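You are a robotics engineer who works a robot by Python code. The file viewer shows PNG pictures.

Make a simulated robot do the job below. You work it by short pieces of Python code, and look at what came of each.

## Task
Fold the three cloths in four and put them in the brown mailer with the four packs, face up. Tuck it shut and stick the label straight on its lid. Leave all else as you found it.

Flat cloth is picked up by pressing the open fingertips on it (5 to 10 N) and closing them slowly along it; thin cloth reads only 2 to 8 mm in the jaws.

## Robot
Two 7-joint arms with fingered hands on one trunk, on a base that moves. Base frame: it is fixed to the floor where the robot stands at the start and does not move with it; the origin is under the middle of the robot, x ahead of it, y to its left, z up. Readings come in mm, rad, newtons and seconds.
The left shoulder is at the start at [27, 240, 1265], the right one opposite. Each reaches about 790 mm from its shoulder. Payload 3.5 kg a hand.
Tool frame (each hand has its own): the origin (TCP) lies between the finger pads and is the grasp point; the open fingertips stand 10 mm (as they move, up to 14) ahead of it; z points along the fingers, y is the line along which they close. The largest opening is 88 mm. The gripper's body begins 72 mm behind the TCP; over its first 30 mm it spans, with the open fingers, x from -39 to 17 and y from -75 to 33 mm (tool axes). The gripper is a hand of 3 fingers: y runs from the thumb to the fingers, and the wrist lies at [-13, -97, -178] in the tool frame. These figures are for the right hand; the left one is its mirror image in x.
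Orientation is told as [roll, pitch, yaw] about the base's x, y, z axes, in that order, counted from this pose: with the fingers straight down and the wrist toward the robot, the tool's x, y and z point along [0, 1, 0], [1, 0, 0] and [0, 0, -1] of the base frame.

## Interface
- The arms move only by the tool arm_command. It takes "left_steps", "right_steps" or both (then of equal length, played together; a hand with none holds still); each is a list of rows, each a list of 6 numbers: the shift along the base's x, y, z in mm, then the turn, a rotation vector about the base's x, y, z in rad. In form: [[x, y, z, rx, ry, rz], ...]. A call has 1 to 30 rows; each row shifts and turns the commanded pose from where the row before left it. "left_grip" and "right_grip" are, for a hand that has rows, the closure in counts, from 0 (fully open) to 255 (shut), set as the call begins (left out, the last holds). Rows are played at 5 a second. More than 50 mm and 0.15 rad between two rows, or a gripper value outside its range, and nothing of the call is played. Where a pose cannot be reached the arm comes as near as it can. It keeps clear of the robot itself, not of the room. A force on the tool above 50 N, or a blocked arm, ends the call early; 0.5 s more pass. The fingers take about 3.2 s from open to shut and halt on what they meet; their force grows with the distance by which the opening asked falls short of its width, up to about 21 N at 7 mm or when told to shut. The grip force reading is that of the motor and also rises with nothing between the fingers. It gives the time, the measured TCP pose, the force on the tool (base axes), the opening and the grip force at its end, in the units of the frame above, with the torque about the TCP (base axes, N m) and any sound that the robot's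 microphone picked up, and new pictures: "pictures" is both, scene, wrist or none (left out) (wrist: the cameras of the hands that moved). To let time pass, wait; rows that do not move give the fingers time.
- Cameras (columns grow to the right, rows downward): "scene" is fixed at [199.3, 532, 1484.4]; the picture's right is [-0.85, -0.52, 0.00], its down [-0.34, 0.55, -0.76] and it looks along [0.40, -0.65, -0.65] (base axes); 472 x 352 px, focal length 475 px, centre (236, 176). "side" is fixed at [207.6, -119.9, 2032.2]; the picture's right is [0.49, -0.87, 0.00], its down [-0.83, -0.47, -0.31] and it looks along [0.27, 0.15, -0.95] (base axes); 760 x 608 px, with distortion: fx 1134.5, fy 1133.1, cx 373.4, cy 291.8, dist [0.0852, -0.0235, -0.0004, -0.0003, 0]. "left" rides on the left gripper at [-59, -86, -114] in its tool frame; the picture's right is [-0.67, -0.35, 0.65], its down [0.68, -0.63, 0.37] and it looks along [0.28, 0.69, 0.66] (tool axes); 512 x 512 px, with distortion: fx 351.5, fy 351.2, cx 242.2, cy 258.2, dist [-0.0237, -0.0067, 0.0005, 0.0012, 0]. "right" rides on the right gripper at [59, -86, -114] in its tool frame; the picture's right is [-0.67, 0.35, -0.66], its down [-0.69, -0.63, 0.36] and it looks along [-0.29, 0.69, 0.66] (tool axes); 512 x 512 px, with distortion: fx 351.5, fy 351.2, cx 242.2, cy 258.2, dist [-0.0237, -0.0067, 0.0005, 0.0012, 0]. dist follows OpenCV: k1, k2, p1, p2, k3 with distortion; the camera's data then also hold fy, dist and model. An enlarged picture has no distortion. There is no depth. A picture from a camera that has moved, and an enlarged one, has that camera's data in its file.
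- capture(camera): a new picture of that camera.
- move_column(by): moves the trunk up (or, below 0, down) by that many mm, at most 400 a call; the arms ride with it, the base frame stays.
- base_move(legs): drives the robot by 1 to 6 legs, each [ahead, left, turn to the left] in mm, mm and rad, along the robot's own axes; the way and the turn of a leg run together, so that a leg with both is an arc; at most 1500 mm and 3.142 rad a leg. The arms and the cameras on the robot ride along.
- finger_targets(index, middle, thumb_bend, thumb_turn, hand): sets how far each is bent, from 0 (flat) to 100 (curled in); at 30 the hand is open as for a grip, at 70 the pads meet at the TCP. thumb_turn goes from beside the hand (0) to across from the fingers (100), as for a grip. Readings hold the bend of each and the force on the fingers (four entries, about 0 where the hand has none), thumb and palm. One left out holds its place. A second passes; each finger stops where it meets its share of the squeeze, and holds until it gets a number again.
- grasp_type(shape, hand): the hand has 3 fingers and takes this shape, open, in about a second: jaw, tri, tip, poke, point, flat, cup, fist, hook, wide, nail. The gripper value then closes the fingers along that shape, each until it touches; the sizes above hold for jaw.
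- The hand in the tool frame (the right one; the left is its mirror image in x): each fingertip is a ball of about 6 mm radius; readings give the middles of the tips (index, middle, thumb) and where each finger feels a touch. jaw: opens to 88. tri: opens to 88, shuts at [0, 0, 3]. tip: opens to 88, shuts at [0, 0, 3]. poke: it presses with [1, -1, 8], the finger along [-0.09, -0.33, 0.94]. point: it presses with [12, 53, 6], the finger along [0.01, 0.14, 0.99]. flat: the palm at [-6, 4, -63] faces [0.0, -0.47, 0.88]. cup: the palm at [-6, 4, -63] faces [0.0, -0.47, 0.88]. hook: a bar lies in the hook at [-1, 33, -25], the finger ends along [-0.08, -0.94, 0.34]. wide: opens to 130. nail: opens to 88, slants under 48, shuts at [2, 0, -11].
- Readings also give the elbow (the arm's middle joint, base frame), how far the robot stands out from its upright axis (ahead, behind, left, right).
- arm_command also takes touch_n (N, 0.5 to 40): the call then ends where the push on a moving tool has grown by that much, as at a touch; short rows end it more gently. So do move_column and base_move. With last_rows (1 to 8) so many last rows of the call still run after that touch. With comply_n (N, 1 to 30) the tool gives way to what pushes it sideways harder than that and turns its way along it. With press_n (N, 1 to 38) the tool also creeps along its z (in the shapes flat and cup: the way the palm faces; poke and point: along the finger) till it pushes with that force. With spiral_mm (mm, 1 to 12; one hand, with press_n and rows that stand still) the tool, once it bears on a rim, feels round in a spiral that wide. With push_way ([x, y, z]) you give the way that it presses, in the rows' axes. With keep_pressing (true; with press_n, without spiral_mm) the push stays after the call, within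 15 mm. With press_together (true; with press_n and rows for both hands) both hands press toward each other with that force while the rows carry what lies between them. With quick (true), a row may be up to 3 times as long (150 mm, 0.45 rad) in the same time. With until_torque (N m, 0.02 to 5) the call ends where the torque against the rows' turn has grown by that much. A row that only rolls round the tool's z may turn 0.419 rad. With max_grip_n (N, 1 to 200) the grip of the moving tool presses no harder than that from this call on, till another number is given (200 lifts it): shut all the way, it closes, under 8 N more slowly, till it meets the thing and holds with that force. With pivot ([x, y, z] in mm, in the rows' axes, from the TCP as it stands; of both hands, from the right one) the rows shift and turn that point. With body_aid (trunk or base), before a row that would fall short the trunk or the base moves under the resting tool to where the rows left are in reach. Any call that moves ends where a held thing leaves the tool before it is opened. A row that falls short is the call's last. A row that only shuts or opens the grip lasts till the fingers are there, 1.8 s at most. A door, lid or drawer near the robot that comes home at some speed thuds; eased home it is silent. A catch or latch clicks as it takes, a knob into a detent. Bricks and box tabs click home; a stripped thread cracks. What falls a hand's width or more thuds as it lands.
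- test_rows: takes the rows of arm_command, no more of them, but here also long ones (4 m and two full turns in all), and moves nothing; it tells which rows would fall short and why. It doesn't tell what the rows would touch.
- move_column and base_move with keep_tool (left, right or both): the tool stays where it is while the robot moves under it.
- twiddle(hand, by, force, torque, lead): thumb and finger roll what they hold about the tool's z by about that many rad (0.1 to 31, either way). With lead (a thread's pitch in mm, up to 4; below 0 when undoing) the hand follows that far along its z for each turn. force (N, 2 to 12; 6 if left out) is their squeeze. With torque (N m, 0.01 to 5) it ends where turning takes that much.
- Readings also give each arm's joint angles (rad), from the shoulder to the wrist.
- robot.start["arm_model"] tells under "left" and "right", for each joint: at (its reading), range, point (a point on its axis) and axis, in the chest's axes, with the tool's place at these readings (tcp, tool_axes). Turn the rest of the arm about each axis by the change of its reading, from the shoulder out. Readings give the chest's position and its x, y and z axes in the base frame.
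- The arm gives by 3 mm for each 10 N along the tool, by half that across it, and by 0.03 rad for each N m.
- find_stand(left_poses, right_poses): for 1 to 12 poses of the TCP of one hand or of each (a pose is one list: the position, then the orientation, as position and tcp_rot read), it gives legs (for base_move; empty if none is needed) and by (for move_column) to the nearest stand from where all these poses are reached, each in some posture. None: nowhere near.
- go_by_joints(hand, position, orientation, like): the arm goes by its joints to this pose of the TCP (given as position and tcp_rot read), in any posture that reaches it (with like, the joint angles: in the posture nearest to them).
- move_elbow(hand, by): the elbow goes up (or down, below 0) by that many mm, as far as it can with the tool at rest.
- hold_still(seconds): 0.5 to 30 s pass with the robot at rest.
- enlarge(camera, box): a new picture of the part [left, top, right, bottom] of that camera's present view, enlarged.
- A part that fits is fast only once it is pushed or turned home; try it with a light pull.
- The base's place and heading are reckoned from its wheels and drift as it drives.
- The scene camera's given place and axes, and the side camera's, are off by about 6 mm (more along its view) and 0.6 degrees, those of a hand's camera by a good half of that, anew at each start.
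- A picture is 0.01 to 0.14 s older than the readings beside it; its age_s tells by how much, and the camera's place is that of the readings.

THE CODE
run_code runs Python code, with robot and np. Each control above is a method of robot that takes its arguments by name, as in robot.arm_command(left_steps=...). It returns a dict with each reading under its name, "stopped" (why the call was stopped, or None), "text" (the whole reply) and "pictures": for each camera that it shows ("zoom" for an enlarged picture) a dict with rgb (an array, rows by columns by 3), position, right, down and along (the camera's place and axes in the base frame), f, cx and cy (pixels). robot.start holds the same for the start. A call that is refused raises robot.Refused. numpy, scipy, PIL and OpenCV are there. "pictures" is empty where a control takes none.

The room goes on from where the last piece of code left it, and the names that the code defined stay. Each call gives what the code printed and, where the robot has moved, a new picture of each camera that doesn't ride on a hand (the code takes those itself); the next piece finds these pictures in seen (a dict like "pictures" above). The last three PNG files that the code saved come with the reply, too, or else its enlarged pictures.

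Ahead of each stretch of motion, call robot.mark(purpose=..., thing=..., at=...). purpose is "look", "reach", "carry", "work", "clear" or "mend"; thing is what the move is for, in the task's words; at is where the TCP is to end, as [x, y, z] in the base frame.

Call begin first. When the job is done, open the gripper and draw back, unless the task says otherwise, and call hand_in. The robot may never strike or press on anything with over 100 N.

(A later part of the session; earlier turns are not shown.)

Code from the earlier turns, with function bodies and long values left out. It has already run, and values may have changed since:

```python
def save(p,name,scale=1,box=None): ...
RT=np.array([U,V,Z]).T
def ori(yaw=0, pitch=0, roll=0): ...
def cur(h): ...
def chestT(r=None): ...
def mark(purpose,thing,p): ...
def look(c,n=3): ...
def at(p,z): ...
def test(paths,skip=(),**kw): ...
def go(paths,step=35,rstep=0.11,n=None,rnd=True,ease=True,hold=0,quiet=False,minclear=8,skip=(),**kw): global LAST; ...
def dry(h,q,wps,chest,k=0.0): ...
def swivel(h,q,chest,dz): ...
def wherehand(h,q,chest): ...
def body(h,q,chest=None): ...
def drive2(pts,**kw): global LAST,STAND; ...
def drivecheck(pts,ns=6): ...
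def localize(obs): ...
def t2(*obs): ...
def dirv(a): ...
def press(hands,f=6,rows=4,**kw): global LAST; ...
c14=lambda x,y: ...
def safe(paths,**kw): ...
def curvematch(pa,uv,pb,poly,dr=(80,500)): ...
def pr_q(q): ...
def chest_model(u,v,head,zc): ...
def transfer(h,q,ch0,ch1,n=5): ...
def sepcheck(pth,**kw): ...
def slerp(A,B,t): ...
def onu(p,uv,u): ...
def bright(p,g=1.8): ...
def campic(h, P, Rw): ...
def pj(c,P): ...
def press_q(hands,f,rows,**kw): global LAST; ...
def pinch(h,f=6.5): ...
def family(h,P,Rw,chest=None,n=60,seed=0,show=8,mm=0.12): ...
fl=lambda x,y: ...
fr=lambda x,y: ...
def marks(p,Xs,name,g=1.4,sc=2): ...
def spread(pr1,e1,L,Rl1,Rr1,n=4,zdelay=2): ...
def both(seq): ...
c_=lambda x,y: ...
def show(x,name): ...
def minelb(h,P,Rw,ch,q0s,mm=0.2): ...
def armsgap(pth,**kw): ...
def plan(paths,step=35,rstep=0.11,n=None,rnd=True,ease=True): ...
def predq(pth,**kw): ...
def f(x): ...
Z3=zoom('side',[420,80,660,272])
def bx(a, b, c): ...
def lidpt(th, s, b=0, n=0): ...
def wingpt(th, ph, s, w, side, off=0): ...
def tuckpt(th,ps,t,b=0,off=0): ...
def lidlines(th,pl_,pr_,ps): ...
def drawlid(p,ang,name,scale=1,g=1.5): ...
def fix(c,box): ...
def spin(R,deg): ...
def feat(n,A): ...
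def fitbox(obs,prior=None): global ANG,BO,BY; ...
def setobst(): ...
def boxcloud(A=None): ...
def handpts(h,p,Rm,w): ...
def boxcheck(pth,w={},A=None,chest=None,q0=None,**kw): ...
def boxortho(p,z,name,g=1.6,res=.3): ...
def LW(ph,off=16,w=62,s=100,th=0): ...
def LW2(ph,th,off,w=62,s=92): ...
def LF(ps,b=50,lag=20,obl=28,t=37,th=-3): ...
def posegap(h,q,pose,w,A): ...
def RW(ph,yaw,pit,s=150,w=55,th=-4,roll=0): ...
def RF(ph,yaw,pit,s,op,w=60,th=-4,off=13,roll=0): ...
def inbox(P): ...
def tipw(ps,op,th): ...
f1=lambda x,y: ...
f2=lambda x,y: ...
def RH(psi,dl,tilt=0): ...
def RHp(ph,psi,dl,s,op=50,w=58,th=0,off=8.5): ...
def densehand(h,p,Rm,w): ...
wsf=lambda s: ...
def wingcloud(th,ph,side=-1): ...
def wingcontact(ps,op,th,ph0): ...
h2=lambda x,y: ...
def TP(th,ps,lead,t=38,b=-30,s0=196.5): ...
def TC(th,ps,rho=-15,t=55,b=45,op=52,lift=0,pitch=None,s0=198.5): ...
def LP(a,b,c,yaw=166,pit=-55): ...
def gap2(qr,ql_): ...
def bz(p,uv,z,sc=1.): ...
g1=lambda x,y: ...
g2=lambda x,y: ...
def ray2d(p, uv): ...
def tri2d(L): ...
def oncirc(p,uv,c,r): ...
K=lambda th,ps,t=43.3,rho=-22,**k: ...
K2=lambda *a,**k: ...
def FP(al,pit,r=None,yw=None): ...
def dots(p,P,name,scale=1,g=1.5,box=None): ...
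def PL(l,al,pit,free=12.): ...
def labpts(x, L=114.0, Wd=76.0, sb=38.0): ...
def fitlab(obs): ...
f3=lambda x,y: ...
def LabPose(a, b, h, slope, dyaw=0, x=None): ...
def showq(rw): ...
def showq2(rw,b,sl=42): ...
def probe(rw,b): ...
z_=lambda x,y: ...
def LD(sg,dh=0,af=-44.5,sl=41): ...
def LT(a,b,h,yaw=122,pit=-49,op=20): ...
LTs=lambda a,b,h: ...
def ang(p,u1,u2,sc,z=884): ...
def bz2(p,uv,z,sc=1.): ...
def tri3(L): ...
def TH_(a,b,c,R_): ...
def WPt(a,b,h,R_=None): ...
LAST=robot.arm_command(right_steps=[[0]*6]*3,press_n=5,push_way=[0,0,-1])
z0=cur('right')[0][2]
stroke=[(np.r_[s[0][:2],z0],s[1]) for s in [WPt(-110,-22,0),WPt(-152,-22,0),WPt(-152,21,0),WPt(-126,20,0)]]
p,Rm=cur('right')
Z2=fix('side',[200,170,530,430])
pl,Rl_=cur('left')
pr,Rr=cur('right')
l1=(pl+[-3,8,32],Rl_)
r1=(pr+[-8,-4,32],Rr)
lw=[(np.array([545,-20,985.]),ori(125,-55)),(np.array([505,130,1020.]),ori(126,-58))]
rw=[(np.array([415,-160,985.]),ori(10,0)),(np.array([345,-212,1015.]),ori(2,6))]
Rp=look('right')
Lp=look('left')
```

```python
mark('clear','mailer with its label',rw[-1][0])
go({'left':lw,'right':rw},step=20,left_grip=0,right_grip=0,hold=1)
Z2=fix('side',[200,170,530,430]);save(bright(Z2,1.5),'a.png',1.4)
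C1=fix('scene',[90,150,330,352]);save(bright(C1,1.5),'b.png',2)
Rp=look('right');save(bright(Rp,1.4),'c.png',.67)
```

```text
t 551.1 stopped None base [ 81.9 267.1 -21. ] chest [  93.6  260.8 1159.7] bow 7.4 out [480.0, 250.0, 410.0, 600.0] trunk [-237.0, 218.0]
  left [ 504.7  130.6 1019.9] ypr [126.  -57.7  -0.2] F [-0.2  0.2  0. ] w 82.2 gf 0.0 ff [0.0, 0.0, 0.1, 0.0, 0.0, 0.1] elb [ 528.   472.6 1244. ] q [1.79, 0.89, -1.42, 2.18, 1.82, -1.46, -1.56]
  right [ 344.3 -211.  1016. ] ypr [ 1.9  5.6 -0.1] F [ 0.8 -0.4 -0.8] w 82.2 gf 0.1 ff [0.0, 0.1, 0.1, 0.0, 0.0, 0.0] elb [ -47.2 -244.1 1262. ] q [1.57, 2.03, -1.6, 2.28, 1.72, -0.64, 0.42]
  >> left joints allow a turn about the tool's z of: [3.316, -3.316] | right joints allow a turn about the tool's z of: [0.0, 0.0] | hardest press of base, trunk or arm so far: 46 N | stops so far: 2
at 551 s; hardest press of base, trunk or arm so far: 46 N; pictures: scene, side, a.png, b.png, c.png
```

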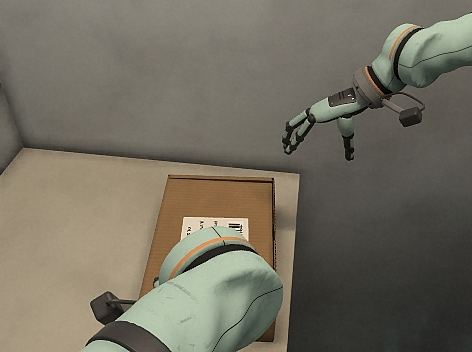

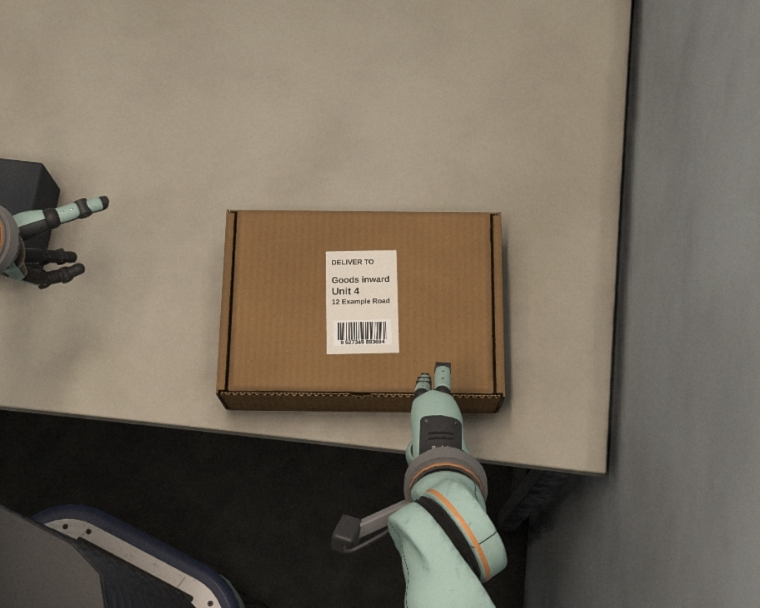

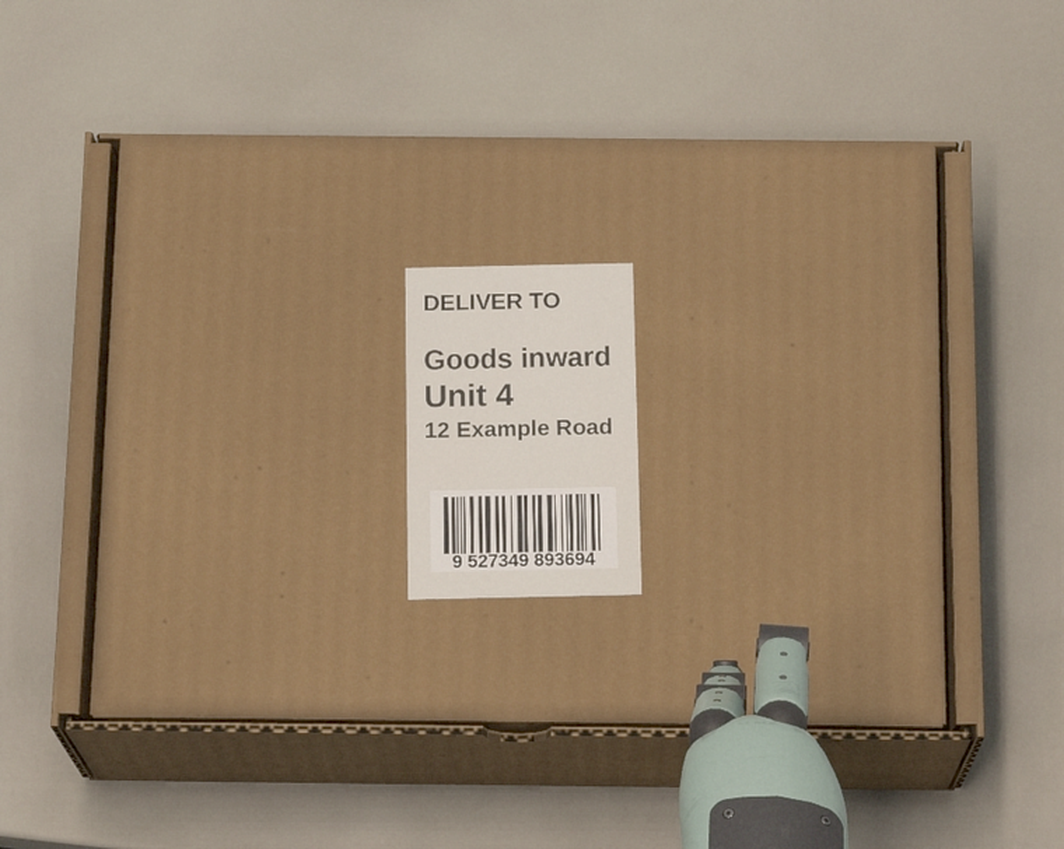

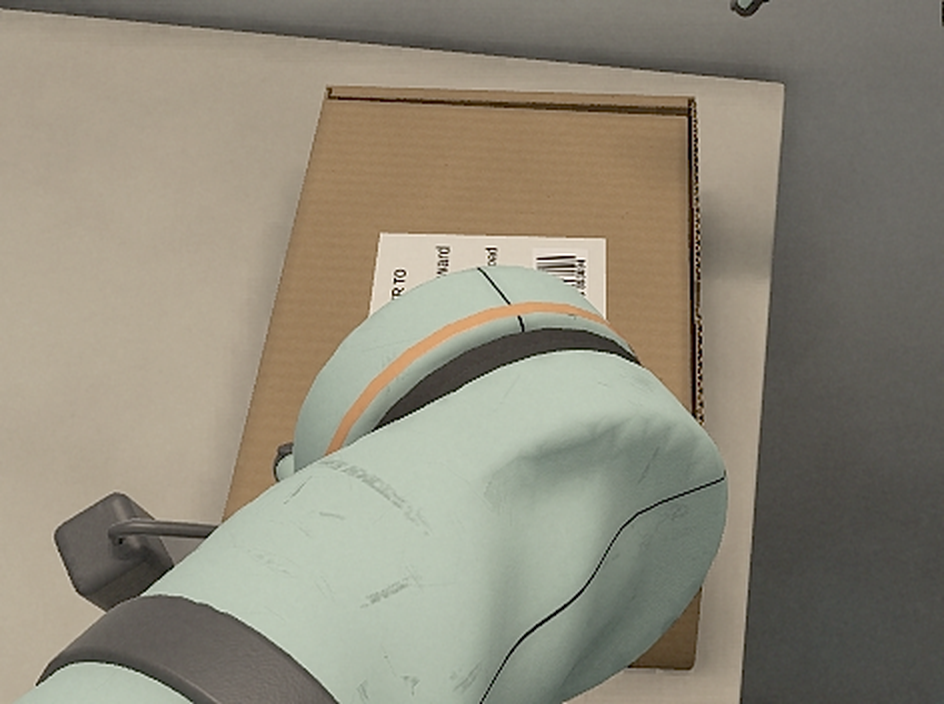

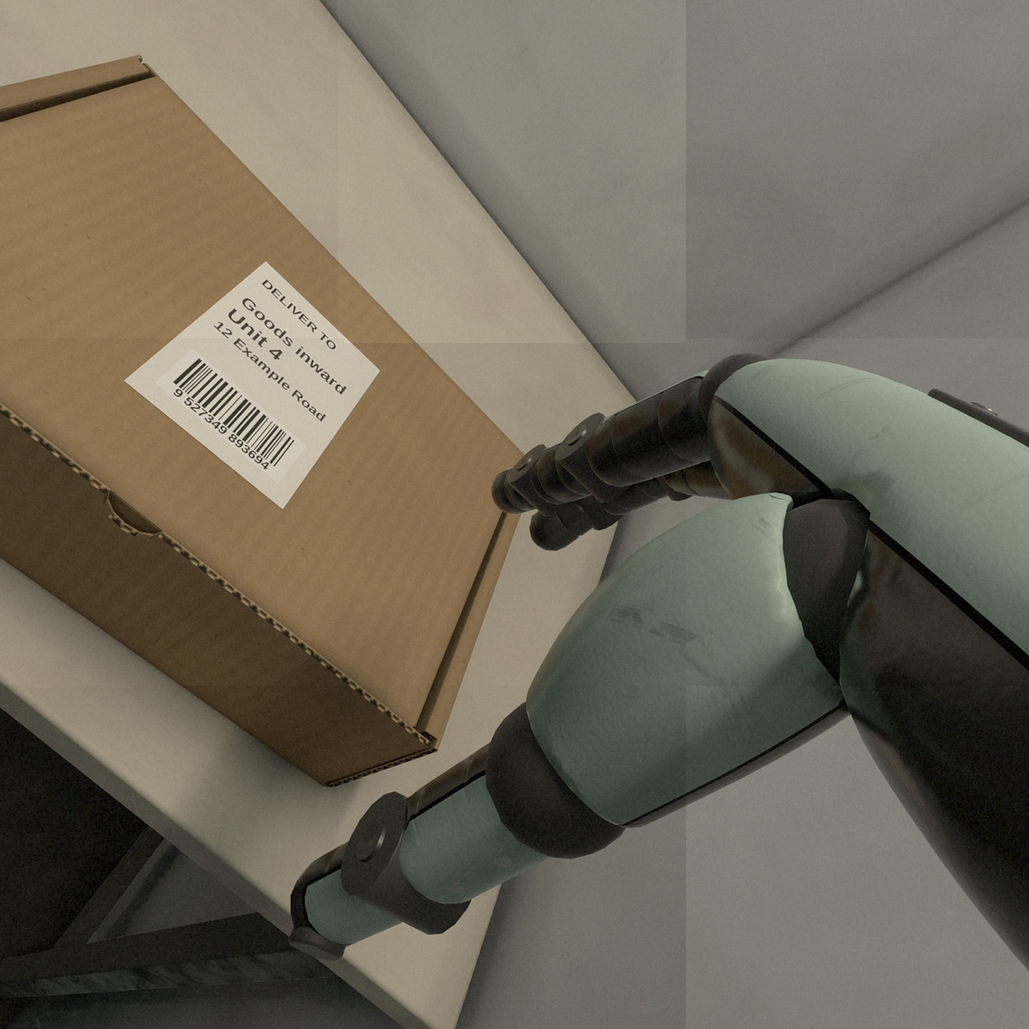

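```python
LAST=robot.hold_still(4)
Z3=fix('side',[200,170,530,430]);R3=look('right')
from scipy.ndimage import gaussian_filter
dd=np.abs(gaussian_filter(Z3['rgb'].astype(float).mean(2),1.5)/Z3['rgb'].mean()-gaussian_filter(Z2['rgb'].astype(float).mean(2),1.5)/Z2['rgb'].mean());print('largest change over the mailer',dd[80:570,30:480].max().round(3))
print('label far',ang(Z3,(405,268),(633,263),1.4),'label left',ang(Z3,(405,268),(408,600),1.4),'label right',ang(Z3,(633,263),(642,594),1.4))
print('lid back',ang(Z3,(120,134),(937,142),1.4),'lid left',ang(Z3,(120,140),(90,718),1.4),'lid right',ang(Z3,(937,150),(946,728),1.4))
print('mailer centre',bx(-100,0,0).round(),'was (507,-169)')
save(bright(R3,1.5),'c.png',1,box=(0,400,900,1250))
```

```text
Traceback (most recent call last):
  File "code330", line 1, in <module>
    LAST=robot.hold_still(4)
TypeError: Robot.__getattr__.<locals>.call() takes 0 positional arguments but 1 was given
at 551 s; hardest press of base, trunk or arm so far: 46 N; pictures: none, as the robot has not moved
```

```python
LAST=robot.hold_still(seconds=4)
Z3=fix('side',[200,170,530,430]);R3=look('right')
from scipy.ndimage import gaussian_filter
dd=np.abs(gaussian_filter(Z3['rgb'].astype(float).mean(2),1.5)/Z3['rgb'].mean()-gaussian_filter(Z2['rgb'].astype(float).mean(2),1.5)/Z2['rgb'].mean());print('largest change over the mailer',dd[80:570,30:480].max().round(3))
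print('label far',ang(Z3,(405,268),(633,263),1.4),'label left',ang(Z3,(405,268),(408,600),1.4),'label right',ang(Z3,(633,263),(642,594),1.4))
print('lid back',ang(Z3,(120,134),(937,142),1.4),'lid left',ang(Z3,(120,140),(90,718),1.4),'lid right',ang(Z3,(937,150),(946,728),1.4))
print('mailer centre',bx(-100,0,0).round(),'was (507,-169)')
save(bright(R3,1.5),'c.png',1,box=(0,400,900,1250))
```

```text
largest change over the mailer 0.033
label far (np.float64(2.14), [-43.1, 40.4], [-40.3, -36.0]) label left (np.float64(2.25), [-43.1, 40.4], [-158.2, 35.8]) label right (np.float64(2.1), [-40.3, -36.0], [-155.0, -40.2])
lid back (np.float64(0.17), [4.0, 138.7], [4.9, -138.4]) lid left (np.float64(0.41), [1.8, 138.5], [-199.0, 137.1]) lid right (np.float64(-0.03), [1.9, -138.3], [-198.1, -138.2])
mailer centre [ 507. -132.  888.] was (507,-169)
at 555 s; hardest press of base, trunk or arm so far: 46 N; pictures: scene, side, c.png
```

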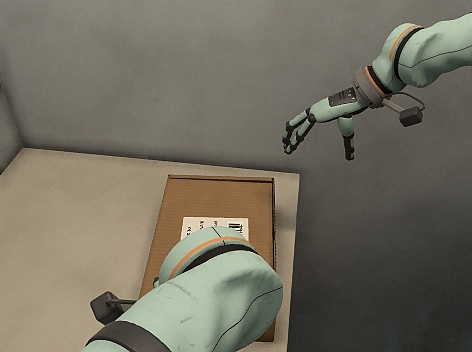

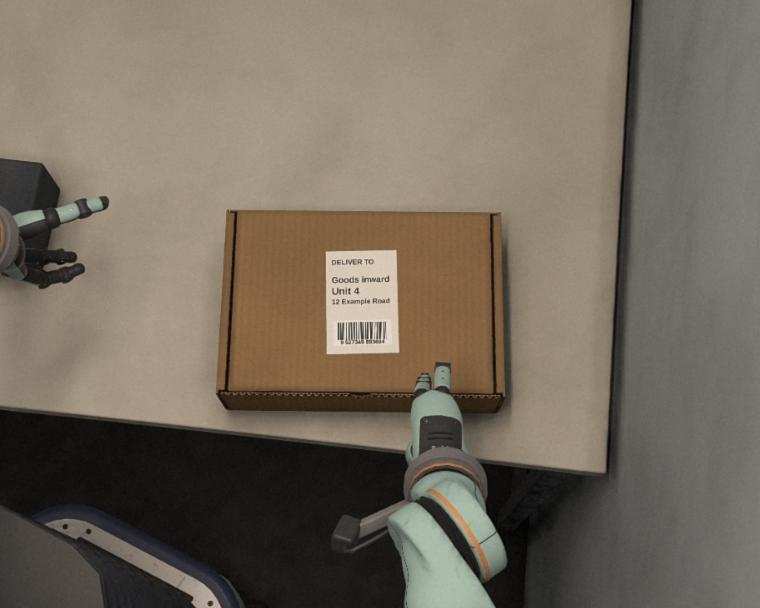

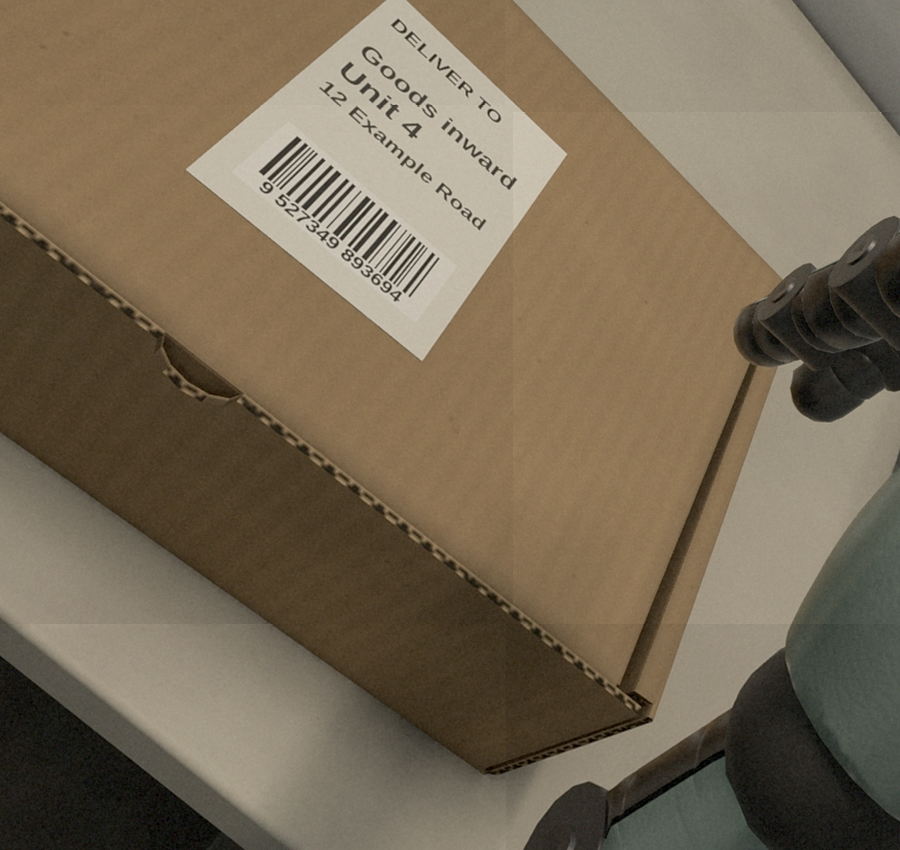

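Request:
hand_in()

```text
Handed in.
```

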